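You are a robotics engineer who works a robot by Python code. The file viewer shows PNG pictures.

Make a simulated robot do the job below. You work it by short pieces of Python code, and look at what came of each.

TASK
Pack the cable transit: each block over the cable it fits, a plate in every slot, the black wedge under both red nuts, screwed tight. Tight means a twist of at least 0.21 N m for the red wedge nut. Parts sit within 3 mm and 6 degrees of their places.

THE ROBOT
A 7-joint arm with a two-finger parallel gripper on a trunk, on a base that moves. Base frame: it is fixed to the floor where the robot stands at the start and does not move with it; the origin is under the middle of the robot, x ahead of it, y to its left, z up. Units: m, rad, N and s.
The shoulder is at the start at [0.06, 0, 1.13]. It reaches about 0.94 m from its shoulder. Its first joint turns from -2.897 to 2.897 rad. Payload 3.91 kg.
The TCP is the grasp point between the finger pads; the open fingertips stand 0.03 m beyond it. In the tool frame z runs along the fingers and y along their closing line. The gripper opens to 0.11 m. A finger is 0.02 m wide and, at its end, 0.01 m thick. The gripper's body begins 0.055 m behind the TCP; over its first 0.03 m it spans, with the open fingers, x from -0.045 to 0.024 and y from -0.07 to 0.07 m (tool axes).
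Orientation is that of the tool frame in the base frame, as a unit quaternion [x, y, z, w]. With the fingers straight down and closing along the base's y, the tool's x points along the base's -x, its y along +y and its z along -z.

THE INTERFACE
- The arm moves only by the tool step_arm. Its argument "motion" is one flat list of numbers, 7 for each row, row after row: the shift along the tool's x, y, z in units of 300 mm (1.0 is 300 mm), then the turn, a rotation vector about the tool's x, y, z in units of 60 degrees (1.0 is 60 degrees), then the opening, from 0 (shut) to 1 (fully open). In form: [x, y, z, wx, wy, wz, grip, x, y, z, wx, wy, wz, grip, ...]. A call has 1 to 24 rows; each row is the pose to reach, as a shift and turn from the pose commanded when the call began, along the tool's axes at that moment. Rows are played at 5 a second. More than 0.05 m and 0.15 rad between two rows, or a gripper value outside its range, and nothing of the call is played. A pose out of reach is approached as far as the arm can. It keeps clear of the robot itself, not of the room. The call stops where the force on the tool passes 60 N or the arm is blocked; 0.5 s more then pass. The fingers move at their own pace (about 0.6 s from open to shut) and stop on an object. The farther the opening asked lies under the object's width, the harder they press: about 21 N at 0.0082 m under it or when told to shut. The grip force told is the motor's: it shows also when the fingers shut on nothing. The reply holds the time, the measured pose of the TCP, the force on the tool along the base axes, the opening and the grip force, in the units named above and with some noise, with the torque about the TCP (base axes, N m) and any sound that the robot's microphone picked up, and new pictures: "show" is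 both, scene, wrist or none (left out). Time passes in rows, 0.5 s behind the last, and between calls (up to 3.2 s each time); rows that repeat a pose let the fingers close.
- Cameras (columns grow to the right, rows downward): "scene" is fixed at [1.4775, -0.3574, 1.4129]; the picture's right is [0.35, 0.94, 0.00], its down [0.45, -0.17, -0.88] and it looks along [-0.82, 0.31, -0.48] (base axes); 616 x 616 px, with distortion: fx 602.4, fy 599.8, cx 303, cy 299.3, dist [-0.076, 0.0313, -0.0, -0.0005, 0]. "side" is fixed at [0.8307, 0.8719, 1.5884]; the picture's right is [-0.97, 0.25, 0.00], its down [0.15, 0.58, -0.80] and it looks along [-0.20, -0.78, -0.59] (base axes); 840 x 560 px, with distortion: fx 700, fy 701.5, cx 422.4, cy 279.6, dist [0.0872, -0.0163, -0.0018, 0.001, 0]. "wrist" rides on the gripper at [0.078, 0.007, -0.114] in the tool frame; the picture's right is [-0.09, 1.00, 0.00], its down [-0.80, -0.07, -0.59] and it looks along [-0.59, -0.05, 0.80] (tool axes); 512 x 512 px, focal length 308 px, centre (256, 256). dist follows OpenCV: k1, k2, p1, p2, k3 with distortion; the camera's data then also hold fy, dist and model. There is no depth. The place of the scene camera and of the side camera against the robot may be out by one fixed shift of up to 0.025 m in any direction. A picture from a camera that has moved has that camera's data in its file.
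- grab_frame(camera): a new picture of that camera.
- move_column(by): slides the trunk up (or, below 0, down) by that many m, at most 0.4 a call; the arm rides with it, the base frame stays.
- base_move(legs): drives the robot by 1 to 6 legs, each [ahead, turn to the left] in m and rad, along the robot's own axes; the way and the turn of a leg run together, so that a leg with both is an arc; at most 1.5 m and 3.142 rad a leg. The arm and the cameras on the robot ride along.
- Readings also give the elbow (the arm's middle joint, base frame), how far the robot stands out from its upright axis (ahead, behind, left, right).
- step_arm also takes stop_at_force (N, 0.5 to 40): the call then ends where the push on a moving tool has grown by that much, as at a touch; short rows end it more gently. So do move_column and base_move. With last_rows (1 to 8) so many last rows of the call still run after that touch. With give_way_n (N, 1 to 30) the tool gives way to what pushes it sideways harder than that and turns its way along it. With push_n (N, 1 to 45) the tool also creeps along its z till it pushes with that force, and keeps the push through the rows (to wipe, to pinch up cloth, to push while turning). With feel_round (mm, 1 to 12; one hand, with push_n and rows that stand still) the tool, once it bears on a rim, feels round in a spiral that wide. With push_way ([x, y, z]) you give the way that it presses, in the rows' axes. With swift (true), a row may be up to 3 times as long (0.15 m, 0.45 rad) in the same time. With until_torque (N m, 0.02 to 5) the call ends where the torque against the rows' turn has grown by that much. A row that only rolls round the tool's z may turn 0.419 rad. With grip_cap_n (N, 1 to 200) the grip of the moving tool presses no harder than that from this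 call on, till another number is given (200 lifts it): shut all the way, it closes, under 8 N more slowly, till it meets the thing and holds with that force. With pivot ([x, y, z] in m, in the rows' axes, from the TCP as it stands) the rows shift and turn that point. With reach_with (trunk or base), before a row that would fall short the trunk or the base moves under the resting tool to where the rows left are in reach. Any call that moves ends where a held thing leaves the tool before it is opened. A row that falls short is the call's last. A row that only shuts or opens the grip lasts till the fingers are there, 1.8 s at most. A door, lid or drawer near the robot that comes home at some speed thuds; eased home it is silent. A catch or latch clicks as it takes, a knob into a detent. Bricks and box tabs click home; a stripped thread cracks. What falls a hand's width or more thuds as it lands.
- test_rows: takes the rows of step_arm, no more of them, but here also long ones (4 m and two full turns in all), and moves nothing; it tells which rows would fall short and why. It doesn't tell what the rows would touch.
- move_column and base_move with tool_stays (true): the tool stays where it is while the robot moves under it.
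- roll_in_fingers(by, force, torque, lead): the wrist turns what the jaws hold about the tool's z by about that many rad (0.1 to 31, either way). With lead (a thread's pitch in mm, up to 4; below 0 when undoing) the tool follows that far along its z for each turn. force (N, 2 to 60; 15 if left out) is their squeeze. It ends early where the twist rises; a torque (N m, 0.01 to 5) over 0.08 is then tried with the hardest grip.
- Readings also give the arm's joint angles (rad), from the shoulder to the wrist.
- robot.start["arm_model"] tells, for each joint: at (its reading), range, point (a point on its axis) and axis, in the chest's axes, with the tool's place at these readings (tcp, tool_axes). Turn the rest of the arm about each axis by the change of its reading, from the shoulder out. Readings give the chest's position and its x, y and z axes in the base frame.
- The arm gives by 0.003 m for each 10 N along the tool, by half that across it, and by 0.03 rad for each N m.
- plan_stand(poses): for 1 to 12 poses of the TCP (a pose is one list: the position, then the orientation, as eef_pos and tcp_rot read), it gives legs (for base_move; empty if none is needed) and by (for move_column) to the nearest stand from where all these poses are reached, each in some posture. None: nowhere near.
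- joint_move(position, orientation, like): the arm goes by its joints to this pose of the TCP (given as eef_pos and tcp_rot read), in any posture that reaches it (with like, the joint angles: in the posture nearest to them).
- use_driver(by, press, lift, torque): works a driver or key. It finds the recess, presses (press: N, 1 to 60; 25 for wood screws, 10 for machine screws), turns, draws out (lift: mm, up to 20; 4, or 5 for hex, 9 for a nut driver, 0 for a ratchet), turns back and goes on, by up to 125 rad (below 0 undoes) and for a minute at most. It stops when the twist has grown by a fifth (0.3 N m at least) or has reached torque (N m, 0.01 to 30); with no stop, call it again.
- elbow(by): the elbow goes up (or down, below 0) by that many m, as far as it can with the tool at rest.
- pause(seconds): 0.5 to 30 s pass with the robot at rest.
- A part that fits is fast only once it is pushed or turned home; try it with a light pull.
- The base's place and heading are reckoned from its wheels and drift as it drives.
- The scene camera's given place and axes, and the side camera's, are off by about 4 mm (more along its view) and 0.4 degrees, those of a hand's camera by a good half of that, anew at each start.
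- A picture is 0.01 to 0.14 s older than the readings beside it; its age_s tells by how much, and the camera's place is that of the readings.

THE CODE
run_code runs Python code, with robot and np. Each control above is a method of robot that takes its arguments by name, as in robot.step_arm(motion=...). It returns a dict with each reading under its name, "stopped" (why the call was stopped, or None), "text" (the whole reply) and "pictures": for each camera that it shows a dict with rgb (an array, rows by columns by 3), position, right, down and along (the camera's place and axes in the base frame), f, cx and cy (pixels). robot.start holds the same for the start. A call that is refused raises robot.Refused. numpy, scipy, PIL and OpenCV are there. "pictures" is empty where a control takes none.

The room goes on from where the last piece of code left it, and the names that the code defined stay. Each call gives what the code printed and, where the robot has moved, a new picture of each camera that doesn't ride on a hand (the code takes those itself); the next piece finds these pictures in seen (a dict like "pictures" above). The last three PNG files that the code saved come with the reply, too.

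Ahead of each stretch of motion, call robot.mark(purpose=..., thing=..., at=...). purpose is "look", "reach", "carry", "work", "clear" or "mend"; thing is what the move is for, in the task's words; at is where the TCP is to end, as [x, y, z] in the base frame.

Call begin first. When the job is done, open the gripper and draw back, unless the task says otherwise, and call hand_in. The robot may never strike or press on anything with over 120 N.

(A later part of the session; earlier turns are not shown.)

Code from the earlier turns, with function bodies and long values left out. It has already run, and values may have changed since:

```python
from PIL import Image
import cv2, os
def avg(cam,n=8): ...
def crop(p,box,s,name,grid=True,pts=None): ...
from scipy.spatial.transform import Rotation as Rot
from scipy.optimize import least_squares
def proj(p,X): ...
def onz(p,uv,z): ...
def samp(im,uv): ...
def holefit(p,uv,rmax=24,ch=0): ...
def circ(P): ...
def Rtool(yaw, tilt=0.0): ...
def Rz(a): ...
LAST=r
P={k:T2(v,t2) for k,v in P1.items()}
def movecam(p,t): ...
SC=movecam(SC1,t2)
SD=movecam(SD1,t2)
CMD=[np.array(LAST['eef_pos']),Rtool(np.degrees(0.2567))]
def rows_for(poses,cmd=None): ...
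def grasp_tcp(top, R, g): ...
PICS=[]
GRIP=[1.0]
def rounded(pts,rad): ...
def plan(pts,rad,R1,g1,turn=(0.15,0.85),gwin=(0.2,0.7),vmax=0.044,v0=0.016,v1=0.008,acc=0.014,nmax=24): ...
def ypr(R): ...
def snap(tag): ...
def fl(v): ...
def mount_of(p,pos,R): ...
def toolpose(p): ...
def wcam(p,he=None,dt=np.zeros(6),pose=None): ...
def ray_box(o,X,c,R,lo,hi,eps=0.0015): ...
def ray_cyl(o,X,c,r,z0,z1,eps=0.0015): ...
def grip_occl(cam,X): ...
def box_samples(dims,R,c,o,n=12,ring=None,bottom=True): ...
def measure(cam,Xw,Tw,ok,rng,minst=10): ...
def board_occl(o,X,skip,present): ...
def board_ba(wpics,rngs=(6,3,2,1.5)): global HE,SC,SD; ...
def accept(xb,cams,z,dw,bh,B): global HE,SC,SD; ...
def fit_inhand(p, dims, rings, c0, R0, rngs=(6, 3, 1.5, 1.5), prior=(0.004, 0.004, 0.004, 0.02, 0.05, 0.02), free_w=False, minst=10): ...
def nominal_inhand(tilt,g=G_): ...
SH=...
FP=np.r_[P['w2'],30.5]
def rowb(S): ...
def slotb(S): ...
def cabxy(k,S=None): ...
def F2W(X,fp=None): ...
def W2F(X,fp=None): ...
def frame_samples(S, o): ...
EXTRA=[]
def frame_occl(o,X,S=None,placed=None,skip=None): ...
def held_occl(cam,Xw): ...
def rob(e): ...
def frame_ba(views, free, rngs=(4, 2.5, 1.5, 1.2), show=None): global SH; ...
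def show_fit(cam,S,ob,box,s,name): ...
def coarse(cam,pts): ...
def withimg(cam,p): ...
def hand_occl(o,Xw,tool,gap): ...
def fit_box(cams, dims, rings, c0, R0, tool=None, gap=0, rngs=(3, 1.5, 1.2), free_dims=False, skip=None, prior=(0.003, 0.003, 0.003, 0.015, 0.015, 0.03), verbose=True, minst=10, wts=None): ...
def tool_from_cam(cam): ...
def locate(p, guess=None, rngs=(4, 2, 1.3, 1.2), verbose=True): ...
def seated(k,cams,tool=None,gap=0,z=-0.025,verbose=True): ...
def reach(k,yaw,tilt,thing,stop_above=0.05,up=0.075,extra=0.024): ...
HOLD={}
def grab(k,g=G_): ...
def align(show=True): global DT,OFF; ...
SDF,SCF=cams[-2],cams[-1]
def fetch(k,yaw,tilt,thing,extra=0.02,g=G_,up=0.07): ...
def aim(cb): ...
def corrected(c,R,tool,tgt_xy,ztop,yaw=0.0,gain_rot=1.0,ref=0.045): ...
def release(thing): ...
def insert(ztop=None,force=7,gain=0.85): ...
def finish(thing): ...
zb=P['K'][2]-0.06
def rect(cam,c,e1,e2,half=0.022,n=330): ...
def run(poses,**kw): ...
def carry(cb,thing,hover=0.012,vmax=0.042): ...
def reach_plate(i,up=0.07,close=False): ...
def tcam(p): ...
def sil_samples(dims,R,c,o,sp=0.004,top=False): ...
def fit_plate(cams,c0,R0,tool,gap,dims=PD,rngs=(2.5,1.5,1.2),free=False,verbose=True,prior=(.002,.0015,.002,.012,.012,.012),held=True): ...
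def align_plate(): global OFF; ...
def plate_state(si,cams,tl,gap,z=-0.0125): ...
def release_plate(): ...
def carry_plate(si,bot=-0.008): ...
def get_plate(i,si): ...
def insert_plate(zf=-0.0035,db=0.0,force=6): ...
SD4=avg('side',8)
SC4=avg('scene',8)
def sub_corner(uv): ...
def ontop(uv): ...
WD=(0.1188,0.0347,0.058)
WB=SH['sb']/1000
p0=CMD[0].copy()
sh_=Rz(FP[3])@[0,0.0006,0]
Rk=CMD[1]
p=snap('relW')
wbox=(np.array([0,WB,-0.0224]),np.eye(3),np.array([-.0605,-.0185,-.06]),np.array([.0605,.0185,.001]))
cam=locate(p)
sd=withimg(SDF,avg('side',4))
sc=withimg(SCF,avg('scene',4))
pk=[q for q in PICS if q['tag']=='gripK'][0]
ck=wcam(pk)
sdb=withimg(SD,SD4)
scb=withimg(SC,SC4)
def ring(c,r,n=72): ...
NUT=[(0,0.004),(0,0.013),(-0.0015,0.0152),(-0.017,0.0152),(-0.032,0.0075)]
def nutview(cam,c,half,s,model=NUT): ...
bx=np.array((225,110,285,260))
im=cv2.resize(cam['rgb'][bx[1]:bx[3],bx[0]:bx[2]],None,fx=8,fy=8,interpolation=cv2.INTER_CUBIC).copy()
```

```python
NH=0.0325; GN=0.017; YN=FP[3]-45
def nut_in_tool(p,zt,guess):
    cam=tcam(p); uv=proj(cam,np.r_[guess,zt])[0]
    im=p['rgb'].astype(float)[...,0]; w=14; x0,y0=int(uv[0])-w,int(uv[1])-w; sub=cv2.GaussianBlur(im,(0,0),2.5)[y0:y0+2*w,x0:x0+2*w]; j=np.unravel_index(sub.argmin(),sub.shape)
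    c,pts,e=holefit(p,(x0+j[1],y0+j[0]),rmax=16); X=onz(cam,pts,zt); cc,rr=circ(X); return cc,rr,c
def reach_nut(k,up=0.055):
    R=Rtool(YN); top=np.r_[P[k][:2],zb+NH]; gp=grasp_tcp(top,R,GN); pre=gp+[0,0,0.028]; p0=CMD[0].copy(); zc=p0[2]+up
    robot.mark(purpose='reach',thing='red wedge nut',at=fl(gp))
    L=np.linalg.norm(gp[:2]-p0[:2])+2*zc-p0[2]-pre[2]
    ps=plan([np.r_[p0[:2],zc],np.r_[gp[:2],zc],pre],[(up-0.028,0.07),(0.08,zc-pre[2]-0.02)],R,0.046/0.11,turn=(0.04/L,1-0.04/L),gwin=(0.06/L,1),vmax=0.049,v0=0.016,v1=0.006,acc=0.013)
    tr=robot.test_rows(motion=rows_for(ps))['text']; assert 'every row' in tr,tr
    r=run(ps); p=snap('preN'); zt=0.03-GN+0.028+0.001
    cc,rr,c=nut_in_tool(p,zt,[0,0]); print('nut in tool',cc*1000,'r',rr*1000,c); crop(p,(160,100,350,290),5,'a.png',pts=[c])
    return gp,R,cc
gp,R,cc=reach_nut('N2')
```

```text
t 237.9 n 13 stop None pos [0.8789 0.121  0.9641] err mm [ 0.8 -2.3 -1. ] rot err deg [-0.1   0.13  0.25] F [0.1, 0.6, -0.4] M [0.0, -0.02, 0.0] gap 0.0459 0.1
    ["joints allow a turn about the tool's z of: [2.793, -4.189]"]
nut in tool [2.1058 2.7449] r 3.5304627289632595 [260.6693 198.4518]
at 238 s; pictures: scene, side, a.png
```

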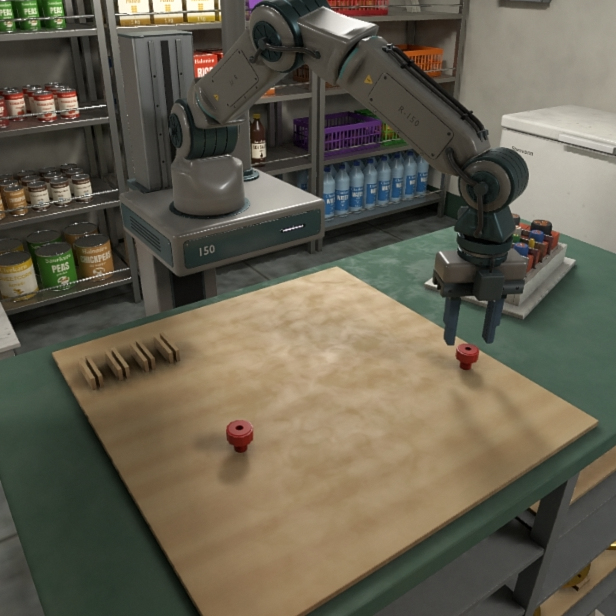

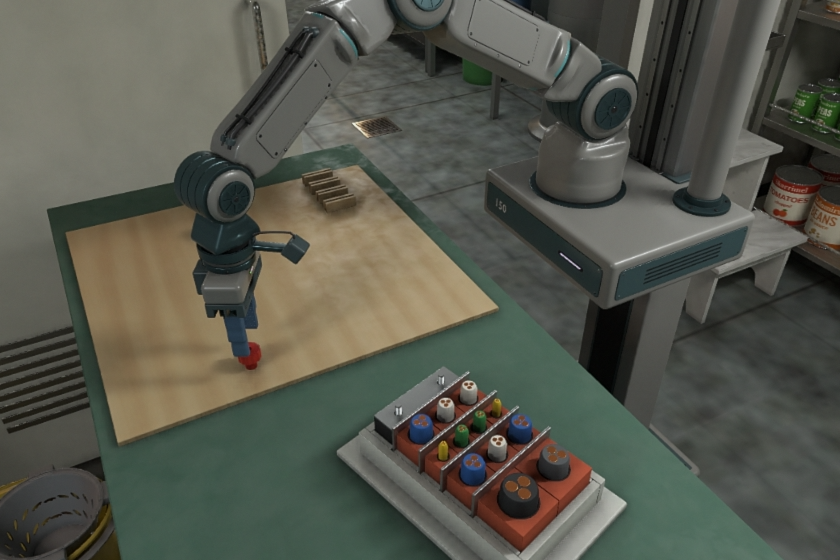

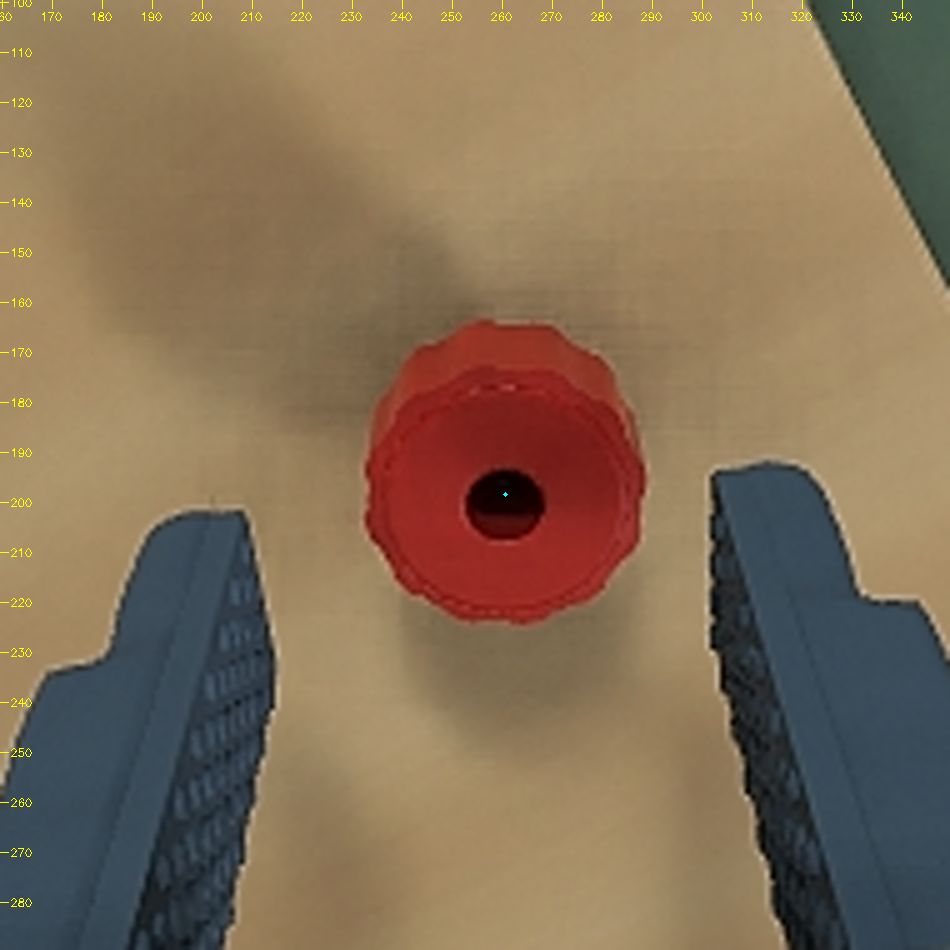

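```python
def nut_hole(p,uv,r0=12.5):
    im=p['rgb'].astype(float)[...,0]; c=np.array(uv,float)
    for it in range(3):
        pts=[]
        for a in np.linspace(0,2*np.pi,48,endpoint=False):
            d=np.array([np.cos(a),np.sin(a)]); t=np.arange(r0+2,2,-0.1); s=samp(im,c+t[:,None]*d); hi=np.median(s[:25]); j=np.argmax(s<hi-35)
            if j==0: continue
            lo=s[j:j+18].min(); j=np.argmax(s<(hi+lo)/2); pts.append(c+t[j]*d)
        pts=np.array(pts); c=np.array(cv2.fitEllipse(pts.astype(np.float32))[0])
    return c,pts
def nut_in_tool(p,zt,guess=(0,0)):
    cam=tcam(p); uv=proj(cam,np.r_[guess,zt])[0]
    im=p['rgb'].astype(float)[...,0]; w=12; x0,y0=int(uv[0])-w,int(uv[1])-w; sub=cv2.GaussianBlur(im,(0,0),4)[y0:y0+2*w,x0:x0+2*w]; j=np.unravel_index(sub.argmin(),sub.shape)
    c,pts=nut_hole(p,(x0+j[1],y0+j[0]),r0=12.5 if zt>0.03 else 14); cc,rr=circ(onz(cam,pts,zt)); return cc,rr,c
def grip_nut(gp,R):
    cc,rr,c=nut_in_tool(PICS[-1],0.03-GN+0.028+0.001); print(cc*1000,rr*1000,c)
    g2=gp+R.apply([cc[0],cc[1]-0.0004,0])*0.85
    r=run([(g2+[0,0,z],R,GRIP[0]) for z in(0.018,0.008,0.002,0)]+[(g2,R,0.0)]); p=snap('gripN')
    cc,rr,c=nut_in_tool(p,0.03-GN+0.001); print('in hand',cc*1000,rr*1000,c); crop(p,(160,130,350,310),5,'a.png',pts=[c]); return cc
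cc=grip_nut(gp,R)
```

```text
[0.9625 2.5773] 4.336221688454991 [260.5294 200.5632]
t 239.3 n 5 stop None pos [0.8789 0.1231 0.9352] err mm [ 1.1 -2.2 -1.9] rot err deg [-0.1   0.13  0.25] F [0.1, -0.2, -0.1] M [0.0, 0.01, 0.02] gap 0.0303 20.6
    ["joints allow a turn about the tool's z of: [2.793, -4.189]"]
in hand [0.0296 0.3888] 4.3213341830847405 [256.9492 228.2751]
at 239 s; pictures: scene, side, a.png
```

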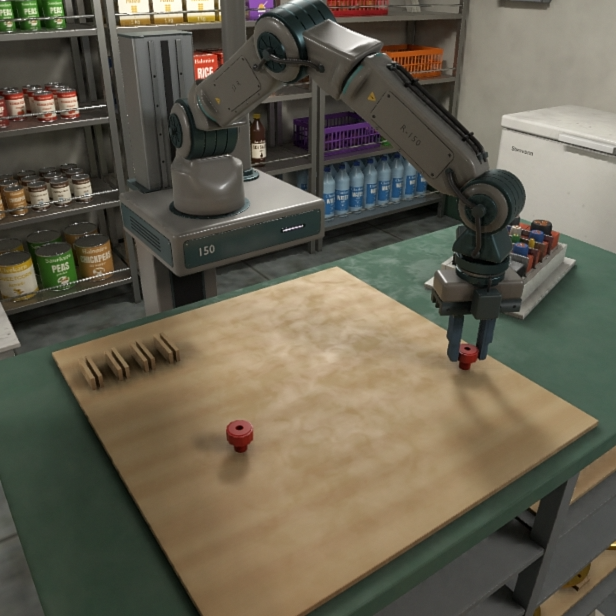

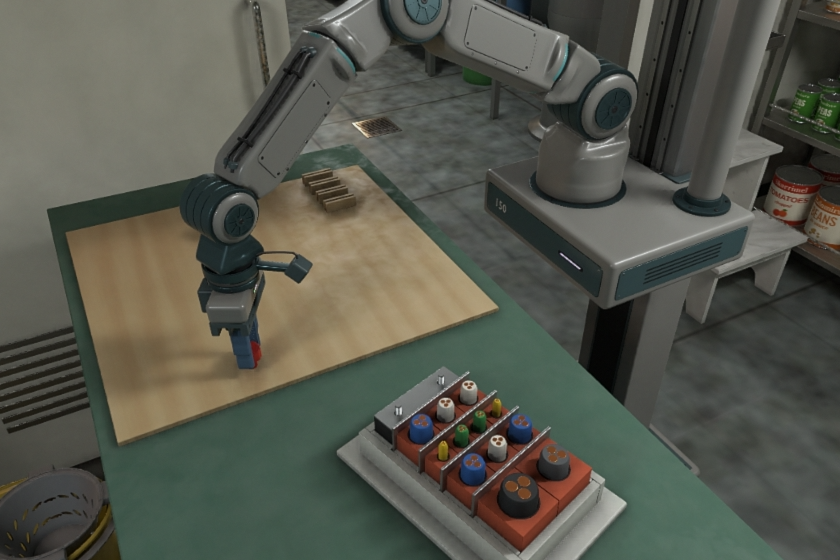

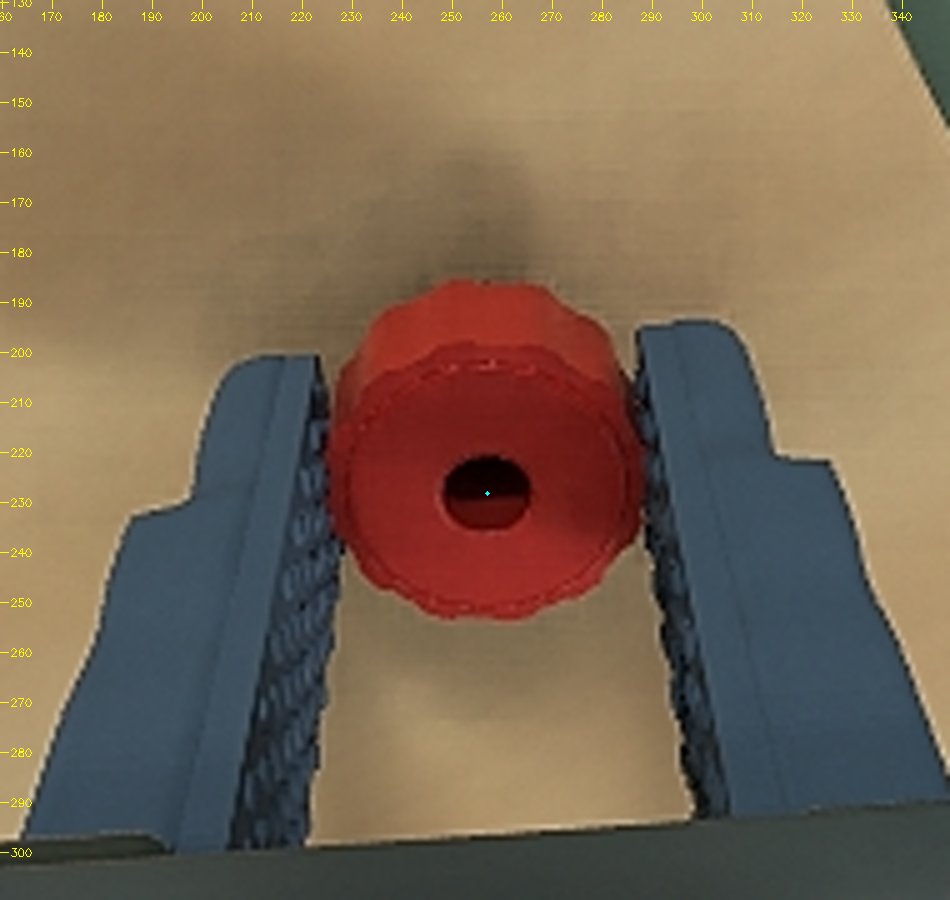

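```python
STZ=-0.0095
def nut_samples(o,rn=0.0078):
    X=[];T=[];W=[]; t=np.linspace(0,2*np.pi,24,endpoint=False)
    X.append(np.c_[.00433*np.cos(t),.00433*np.sin(t),0*t]); T.append(np.c_[-np.sin(t),np.cos(t),0*t]); W+=[0]*24
    a0=np.arctan2(o[1],o[0]); D=np.hypot(o[0],o[1])
    for sg in(1,-1):
        for r_,z0,z1,w in((rn,-0.019,-0.031,1),(0.0151,-0.003,-0.014,2)):
            a=a0+sg*np.arccos(r_/D); z=np.linspace(z0,z1,8); X.append(np.c_[0*z+r_*np.cos(a),0*z+r_*np.sin(a),z]); T.append(np.repeat([[0,0,1.]],8,0)); W+=[w]*8
    t=a0+np.linspace(-1.1,1.1,10); X.append(np.c_[rn*np.cos(t),rn*np.sin(t),0*t-NH]); T.append(np.c_[-np.sin(t),np.cos(t),0*t]); W+=[3]*10
    return np.concatenate(X),np.concatenate(T),np.array(W)
def fit_nut(cams,c0,tool,gap,rngs=(2.5,1.5,1.2),verbose=True,prior=(.002,.002,.002)):
    x=np.zeros(4)
    def pts(X,W,x):
        s=np.where((W==1)|(W==3),1+x[3],1); return X*np.c_[s,s,0*s+1]+c0+x[:3]
    for rng in rngs:
        obs=[]
        for cam in cams:
            o=np.asarray(cam['position']); c=c0+x[:3]; X,T,W=nut_samples(o-c); Xw=pts(X,W,x); wr='tool' in cam
            ok=~(ray_cyl(o,Xw,c,0.0162,c[2]-0.0175,c[2])&((W==1)|(W==3)))
            if wr: ok&=W==0
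            else: ok&=~frame_occl(W2F(o),W2F(Xw))
            if tool is not None and not wr: ok&=~hand_occl(o,Xw,tool,gap)&(W!=2)
            idx,q,N=measure(cam,Xw,T,ok,rng,12); obs.append((X[idx],W[idx],q,N))
        def f(x,raw=False):
            r=[((proj(cam,pts(X,W,x))-q)*N).sum(1) if len(X) else np.zeros(0) for cam,(X,W,q,N) in zip(cams,obs)]
            return r if raw else np.concatenate([rob(e/0.3) for e in r]+[x[:3]/np.array(prior),[x[3]/0.05]])
        x=least_squares(f,x,x_scale='jac').x
    c=c0+x[:3]
    if verbose: print('  nut top',(W2F(c)*1000).round(2),'neck r',round(7.8*(1+x[3]),2),[(len(e),round(float(1.48*np.median(np.abs(e))),2)) for e in f(x,True) if len(e)],'in tool',((c-tool[0])@tool[1]*1000).round(2) if tool is not None else '')
    return c,obs
def carry_nut(sa,cc):
    R=Rtool(YN); cin=np.r_[cc,0.0135]; hv=F2W([sa,WB,STZ+0.007+NH])-R.apply(cin)-np.array([-0.0002,-0.0013,0.0])
    robot.mark(purpose='carry',thing='red wedge nut onto its stud',at=fl(hv-[0,0,0.009]))
    p0=CMD[0].copy(); zc=hv[2]+0.03; L=np.linalg.norm(hv[:2]-p0[:2])+2*zc-p0[2]-hv[2]
    ps=plan([np.r_[p0[:2],zc],np.r_[hv[:2],zc],hv],[(zc-p0[2]-0.025,0.09),(0.06,0.026)],R,0.0,vmax=0.044,v0=0.012,v1=0.006,acc=0.011)
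    r=run(ps); assert r['stopped'] is None; HOLD.update(sa=sa,cin=cin)
def align_nut():
    p=snap('hovN'); cc,rr,uv=nut_in_tool(p,HOLD['cin'][2]); cin=np.r_[cc,HOLD['cin'][2]]; print('  in hand',cc*1000,rr*1000)
    p['held']=(cin,np.diag([-1,1,-1.]),(0.031,0.031,NH)); cam=locate(p); tl=cam['tool']; p['loc']=cam
    sd=withimg(SDF,avg('side',6)); sc=withimg(SCF,avg('scene',6)); c0=tl[0]+tl[1]@cin; print('  target',HOLD['sa']*1000,WB*1000,'wrist only',(W2F(c0)*1000).round(2),'axis tilt deg',np.degrees(Rz(FP[3]).T@tl[1][:,2])[:2].round(2))
    fit_nut([sd,sc],c0,tl,p['gap']); c1,obs=fit_nut([cam,sd,sc],c0,tl,p['gap']); HOLD.update(cw=c1,tool=tl)
    model=[(0,0.00433),(-NH,0.0078),(-0.016,0.0151)]
    ims=[]
    for cm in(sd,sc):
        im=nutview(cm,c1-[0,0,0.012],30,10,[(dz+0.012,r_) for dz,r_ in model]); ims.append(im)
    Image.fromarray(np.concatenate(ims,1)).save('b.png')
    im=cv2.resize(p['rgb'][:310],None,fx=2,fy=2,interpolation=cv2.INTER_CUBIC).copy(); X=frame_samples(SH,cam['ob'][4])[0][cam['ob'][0]]
    for a,b in zip(proj(cam,F2W(X)),cam['ob'][1]): cv2.circle(im,tuple(((a+.5)*2).astype(int)),1,(0,255,255) if np.linalg.norm(a-b)<1.0 else (255,0,255),-1)
    Image.fromarray(im).save('a.png')
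carry_nut(0.036,cc); align_nut(); print(LAST['joint angles'])
```

```text
t 242.1 n 12 stop None pos [0.7079 0.3139 1.0181] err mm [-0.8 -1.6 -1. ] rot err deg [-0.1   0.13  0.25] F [0.3, 0.4, 0.1] M [0.0, 0.01, 0.0] gap 0.0303 20.8
    ["joints allow a turn about the tool's z of: [2.443, -4.712]"]
  in hand [0.3315 0.375 ] 4.3123740363299685
  loc n 150 med 0.26 inl 0.99 d [-1.9 -1.1  0.3  1.6 -1.  -0. ] tool-cmd [-1.  -1.9  0.2 -1.   1.9  1. ] tool-meas [-0.2 -0.3  1.2]
  target 36.0 -42.39315568744094 wrist only [ 34.73 -42.28  30.24] axis tilt deg [-0.13  0.01]
  nut top [ 34.73 -42.17  29.96] neck r 8.22 [(44, 0.33)] in tool [ 0.41  0.46 13.78]
  nut top [ 34.8  -42.38  30.05] neck r 8.22 [(24, 0.15), (44, 0.33)] in tool [ 0.21  0.36 13.69]
[-0.286, 0.782, 0.421, 1.408, -0.342, 1.026, 1.285]
at 242 s; pictures: scene, side, b.png, a.png
```

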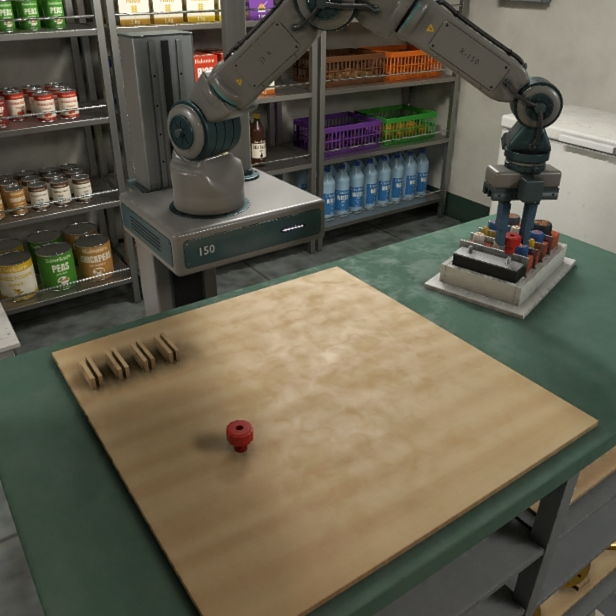

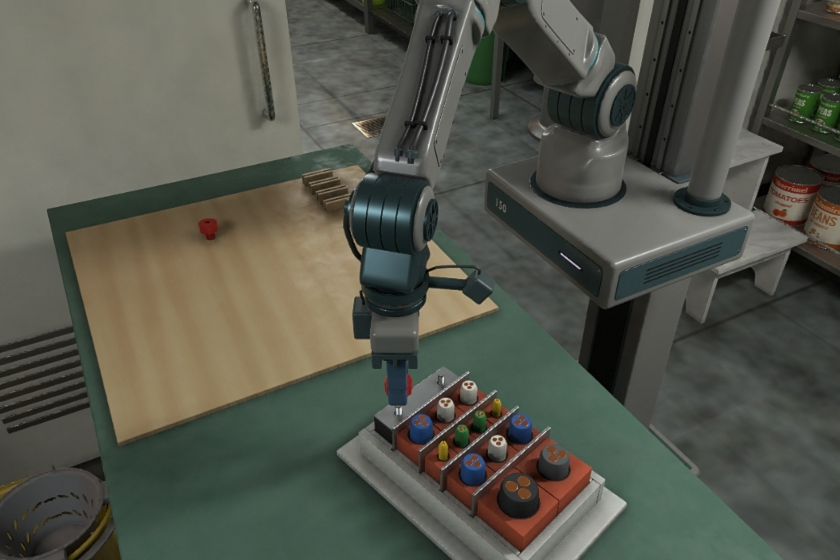

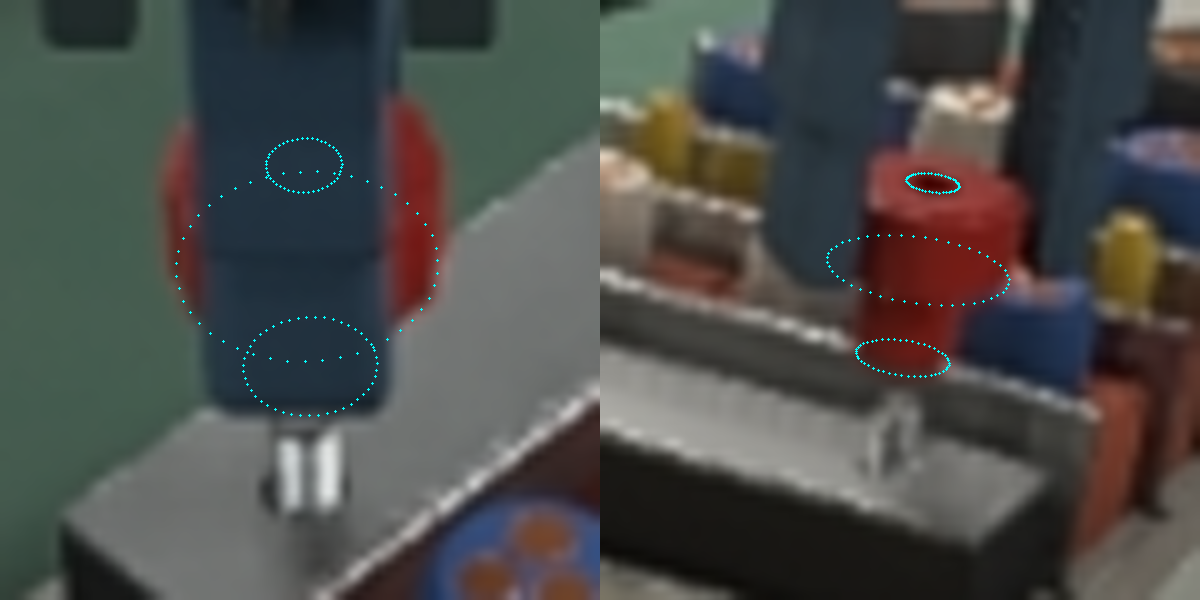

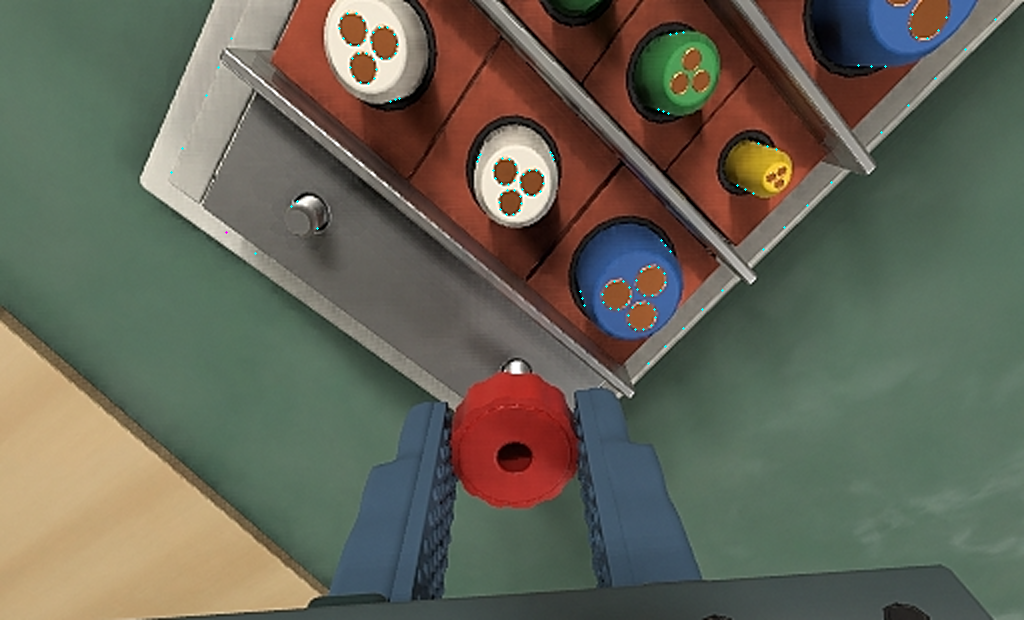

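```python
def set_nut(depth=0.02):
    c,tl=HOLD['cw'],HOLD['tool']; e=F2W([HOLD['sa'],WB+0.0001,0])-c; e[2]=0
    d=0.4*((tl[0]-CMD[0])-np.array([-0.0002,-0.0013,0]))*[1,1,0]; p0=CMD[0]+e+d; Rk=CMD[1]; z00=LAST['eef_pos'][2]; print('corr',((e+d)@Rz(FP[3])*1000).round(2))
    r=run([(p0-[0,0,z],Rk,0.0) for z in np.arange(0.002,depth+1e-6,0.002)],stop_at_force=4)
    if r['stopped']: CMD[0]=np.r_[p0[:2],r['eef_pos'][2]+0.001]; CMD[1]=Rk
    return r
def look_nut(tag,zt=None):
    p=snap(tag); zt=HOLD['cin'][2] if zt is None else zt; cc,rr,uv=nut_in_tool(p,zt); cin=np.r_[cc,zt]
    p['held']=(cin,np.diag([-1,1,-1.]),(0.031,0.031,NH)); cam=locate(p); tl=cam['tool']; p['loc']=cam
    sd=withimg(SDF,avg('side',6)); sc=withimg(SCF,avg('scene',6)); c0=tl[0]+tl[1]@cin
    # depth along the wrist ray if the nut is on the stud's axis
    o=W2F(cam['position']); v=W2F(c0)-o; s=((np.array([HOLD['sa'],WB])-o[:2])@v[:2])/(v[:2]@v[:2]); on=o+s*v
    print('  tool in frame',(W2F(tl[0]+tl[1]@[0,0.0004,0.02])*1000).round(2),'yaw',round(ypr(Rot.from_matrix(tl[1]))[0]-FP[3],1),'hole in tool',(cc*1000).round(2),'on-axis top',(on*1000).round(2))
    c1,obs=fit_nut([cam,sd,sc],F2W(on),tl,p['gap'])
    model=[(0,0.00433),(-NH,0.008)]
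    Image.fromarray(np.concatenate([nutview(cm,c1-[0,0,0.006],30,10,[(dz+0.006,r_) for dz,r_ in model]) for cm in(sd,sc)],1)).save('b.png'); crop(p,(110,60,410,310),3,'a.png')
    return cam,c1,on
r=set_nut(); out=look_nut('setN')
```

```text
corr [0.79 0.05 0.  ]
t 244.5 n 10 stop stopped in row 10: the force on the tool changed by as much as was asked; the commanded pose now lies on the row's line, as far along as the tool got pos [0.7102 0.3149 1.0016] err mm [ 0.8 -1.1  2.5] rot err deg [0.   0.   0.25] F [0.0, 0.0, 0.3] M [0.01, -0.01, -0.02] gap 0.0302 20.8
    ["joints allow a turn about the tool's z of: [2.443, -4.712]", "stopped in row 10: the force on the tool changed by as much as was asked; the commanded pose now lies on the row's line, as far along as the tool got"]
  loc n 142 med 0.36 inl 0.95 d [-1.  -0.7 -0.8 -2.5  3.8 -0.6] tool-cmd [-0.4 -1.6  0.7 -4.8  4.8  1.8] tool-meas [-1.2 -0.5  1.7]
  tool in frame [ 36.4  -42.56   7.72] yaw -44.9 hole in tool [0.33 0.3 ] on-axis top [ 36.09 -42.32  14.35]
  nut top [ 36.08 -42.32  14.38] neck r 7.8 [(24, 0.11), (44, 0.25)] in tool [ 0.42  0.3  13.34]
at 245 s; pictures: scene, side, b.png, a.png
```

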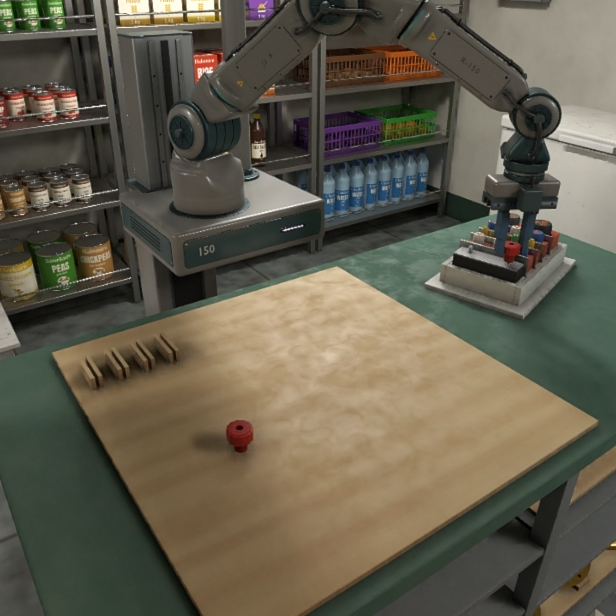

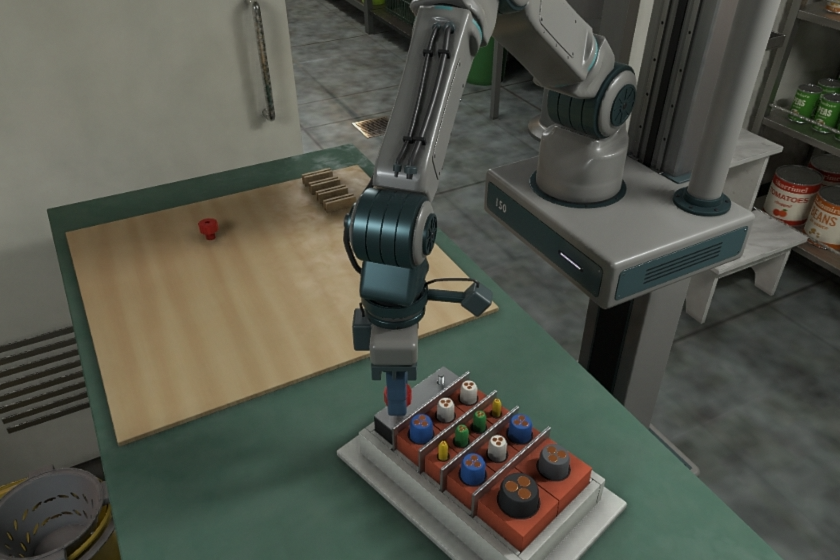

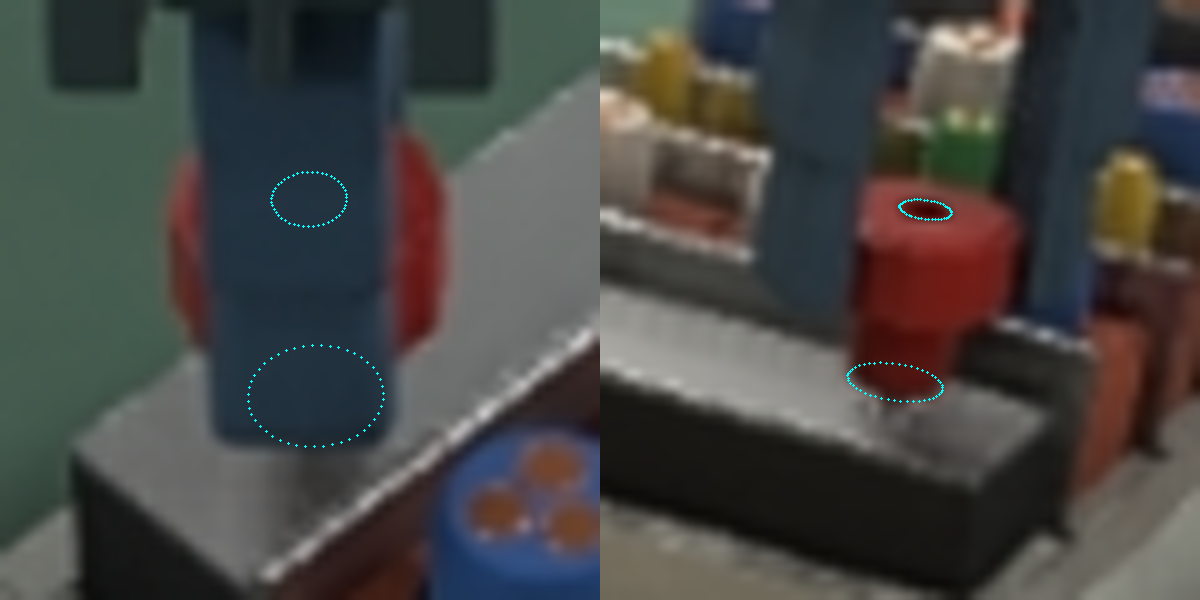

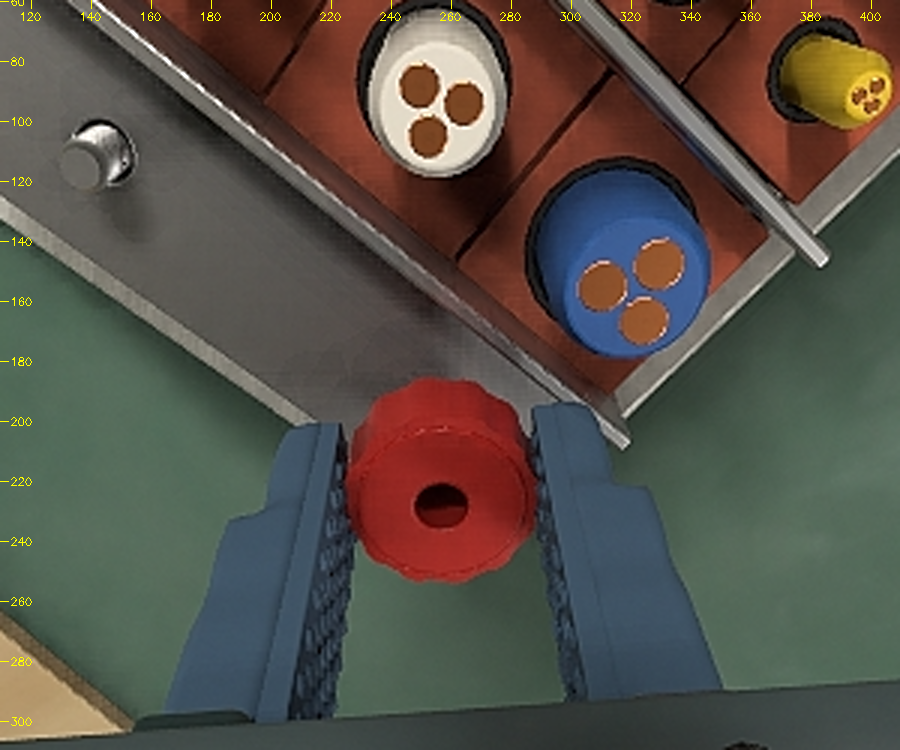

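```python
def roll(by,lead=1.25,torque=0.28,force=15):
    global LAST
    r=robot.roll_in_fingers(by=by,force=force,torque=torque,lead=lead); LAST=r
    print(r['text']); CMD[0]=np.array(r['eef_pos']); CMD[1]=Rot.from_quat(r['tcp_rot']); GRIP[0]=r['finger_gap']/0.11; return r
robot.mark(purpose='work',thing='red wedge nut',at=fl(CMD[0]-[0,0,0.004]))
r=roll(3.1); out=look_nut('roll')
```

```text
time: 259.8
eef_pos: [0.7083, 0.3158, 1.0025]
tcp_rot: [0.593, 0.805, 0.0, 0.001]
contact_force: [-0.3, -0.3, -0.5]
mean force: [-0.18, -0.2, 0.04]
moment: [0.01, 0.0, 0.02]
finger_gap: 0.0481
finger_force: 0.0
joint angles: [-0.593, 0.766, -0.073, 1.414, 0.061, 0.965, 2.032]
elbow: [0.4851, 0.1009, 1.3807]
trunk travel left (down, up): [-0.574, 0.036]
robot x, y, heading: [0.2356, -0.1325, 0.256]
stands out: [0.629, 0.256, 0.415, 0.258]
chest position: [0.2358, -0.1315, 1.1296]
chest axes: [[0.9672, 0.2539, -0.0001], [-0.2539, 0.9672, -0.0002], [0.0, 0.0002, 1.0]]
fingers rolled: 3.107
strokes: 3
  loc n 159 med 0.34 inl 0.96 d [-3.2 -0.6 -0.8  2.4 -2.1  0.9] tool-cmd [ 0.1 -1.3  1.6  0.4  1.3 -0.9] tool-meas [ 0.1 -1.3  1.6]
  tool in frame [ 36.14 -42.49   8.55] yaw -103.3 hole in tool [0.75 0.18] on-axis top [ 35.88 -42.35  13.93]
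  nut top [ 35.87 -42.47  13.91] neck r 7.58 [(24, 0.15), (34, 0.24), (37, 0.22)] in tool [-0.04  0.13 14.64]
at 260 s; pictures: scene, side, b.png, a.png
```

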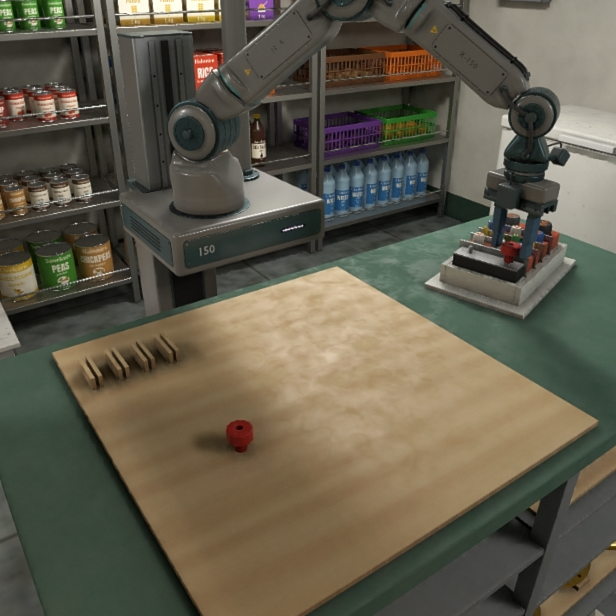

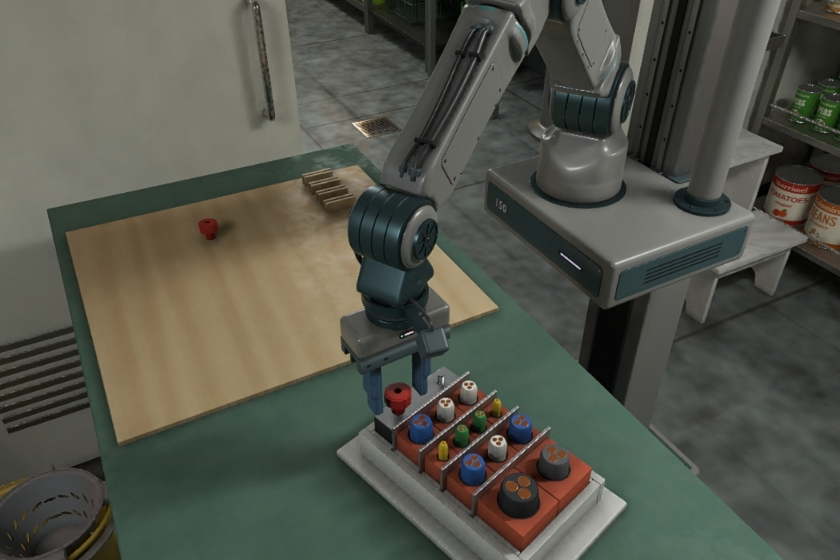

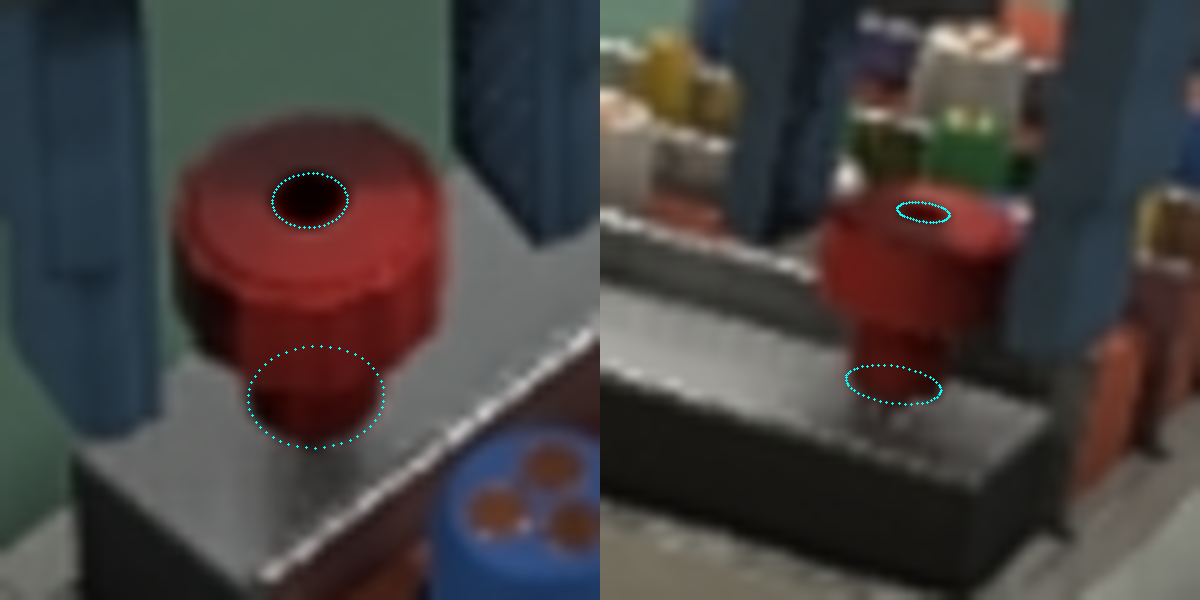

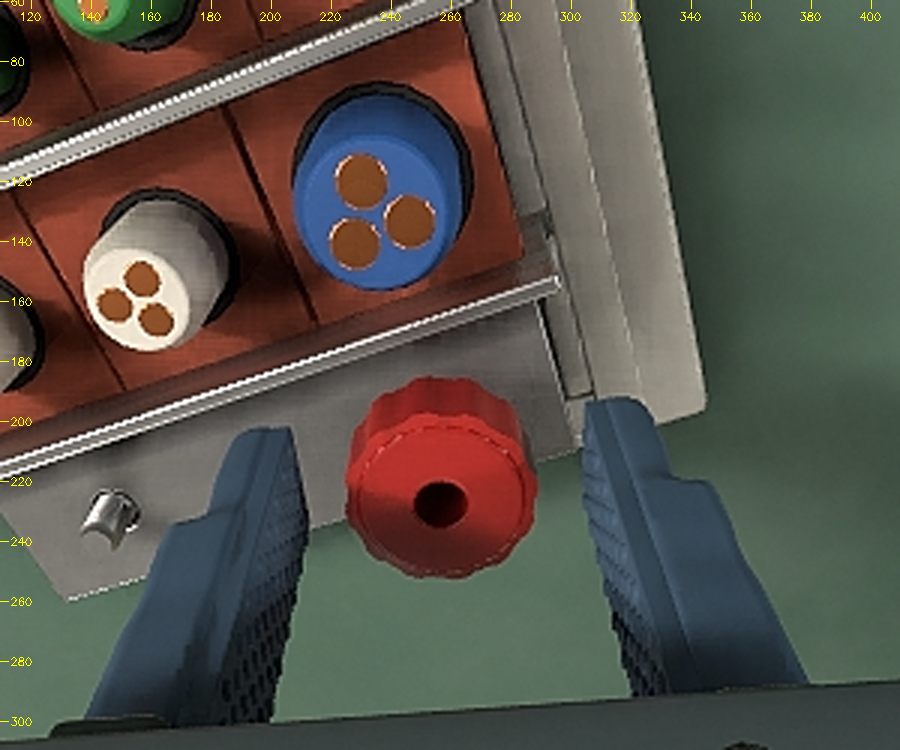

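```python
def turn(ang,grip,dz=0.0,tail=None,pre=None,vmax=0.41,**kw):
    global LAST
    for n in range(1,24):
        i=np.arange(n); st=np.minimum(vmax,np.minimum(0.2+0.2*i,0.2+0.2*(n-1-i)))
        if st.sum()>=abs(ang): break
    f=np.cumsum(st)/st.sum(); rows=[] if pre is None else [0,0,0,0,0,0,pre]
    for a in f: rows+=[0,0,dz*a/0.3,0,0,ang*a/np.radians(60),grip]
    if tail is not None: rows+=rows[-7:-1]+[tail]
    r=robot.step_arm(motion=[float(v) for v in rows],**kw); LAST=r
    CMD[0]=np.array(r['eef_pos']); CMD[1]=Rot.from_quat(r['tcp_rot']); GRIP[0]=grip if tail is None else tail
    print('t',r['time'],'rows',len(rows)//7,'stop',r['stopped'],'pos',r['eef_pos'],'yaw',round((ypr(CMD[1])[0]-FP[3]+180)%360-180,1),'F',r['contact_force'],'M',r['moment'],'gap',r['finger_gap'],r['finger_force'],'q',r['joint angles'])
    extra=[l for l in r['text'].split('\n') if not any(l.startswith(a) for a in('time','eef_pos','tcp_rot','contact_force','moment','finger_','joint a','elbow','trunk t','robot x','stands','chest'))]
    if extra: print('   ',extra)
    return r
GO=0.035/0.11
print(robot.test_rows(motion=[v for a in(-1,-2,-3,-4.3) for v in(0,0,0,0,0,a/np.radians(60),GO)])['text'])
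r=turn(-4.3,GO,tail=0.0,grip_cap_n=10)
```

```text
every row is in reach
t 263.3 rows 13 stop None pos [0.7086, 0.3155, 1.0025] yaw 143.3 F [-0.5, -0.8, 0.1] M [0.05, 0.01, -0.03] gap 0.0303 10.1 q [-0.042, 0.949, 0.876, 1.412, -0.761, 1.138, -1.744]
    ["joints allow a turn about the tool's z of: [5.76, -1.396]"]
at 263 s; pictures: scene, side
```

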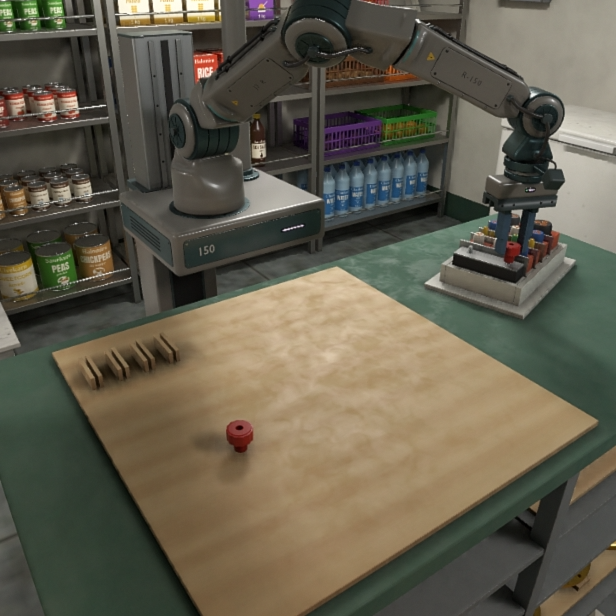

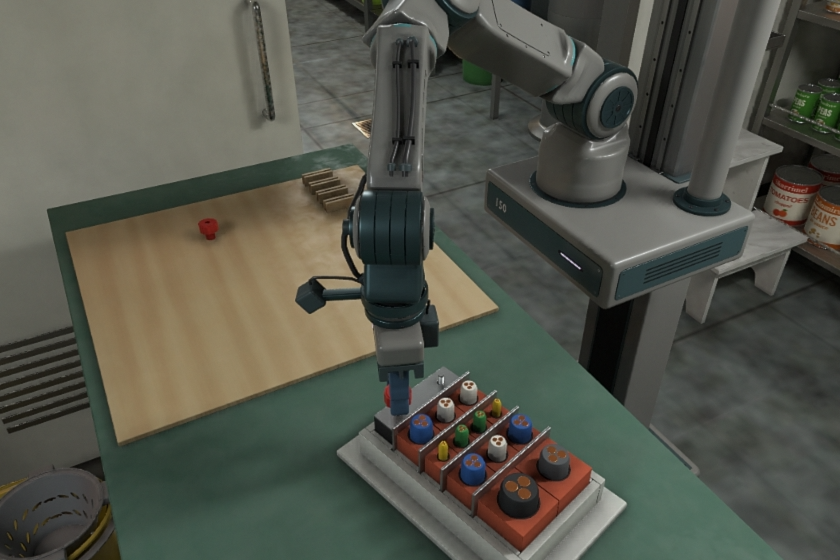

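```python
try: r=turn(4.7,0.0,dz=0.0009,until_torque=0.12)
except robot.Refused as e:
    print(e); r=turn(4.7,0.0,until_torque=0.12)
out=look_nut('roll',zt=0.0145)
```

```text
t 266.3 rows 13 stop None pos [0.7087, 0.315, 1.0014] yaw -126.0 F [0.3, -0.1, -0.2] M [-0.02, -0.03, -0.01] gap 0.0301 10.0 q [-0.653, 0.773, -0.171, 1.415, 0.15, 0.963, 2.368]
    ["joints allow a turn about the tool's z of: [1.047, -6.109]"]
  loc n 105 med 0.72 inl 0.7 d [-1.4 -0.  -0.9  1.5 -0.5  4.7] tool-cmd [ 0.7 -2.4  0.8 -1.6 -0.1  3. ] tool-meas [ 0.7 -2.4  0.8]
  tool in frame [ 36.   -44.73   6.62] yaw -125.8 hole in tool [0.14 0.23] on-axis top [ 37.02 -43.29  14.88]
  nut top [ 36.32 -43.96  13.31] neck r 7.67 [(24, 0.29), (34, 0.92), (24, 0.22)] in tool [ 0.84  0.2  13.32]
at 266 s; pictures: scene, side, b.png, a.png
```

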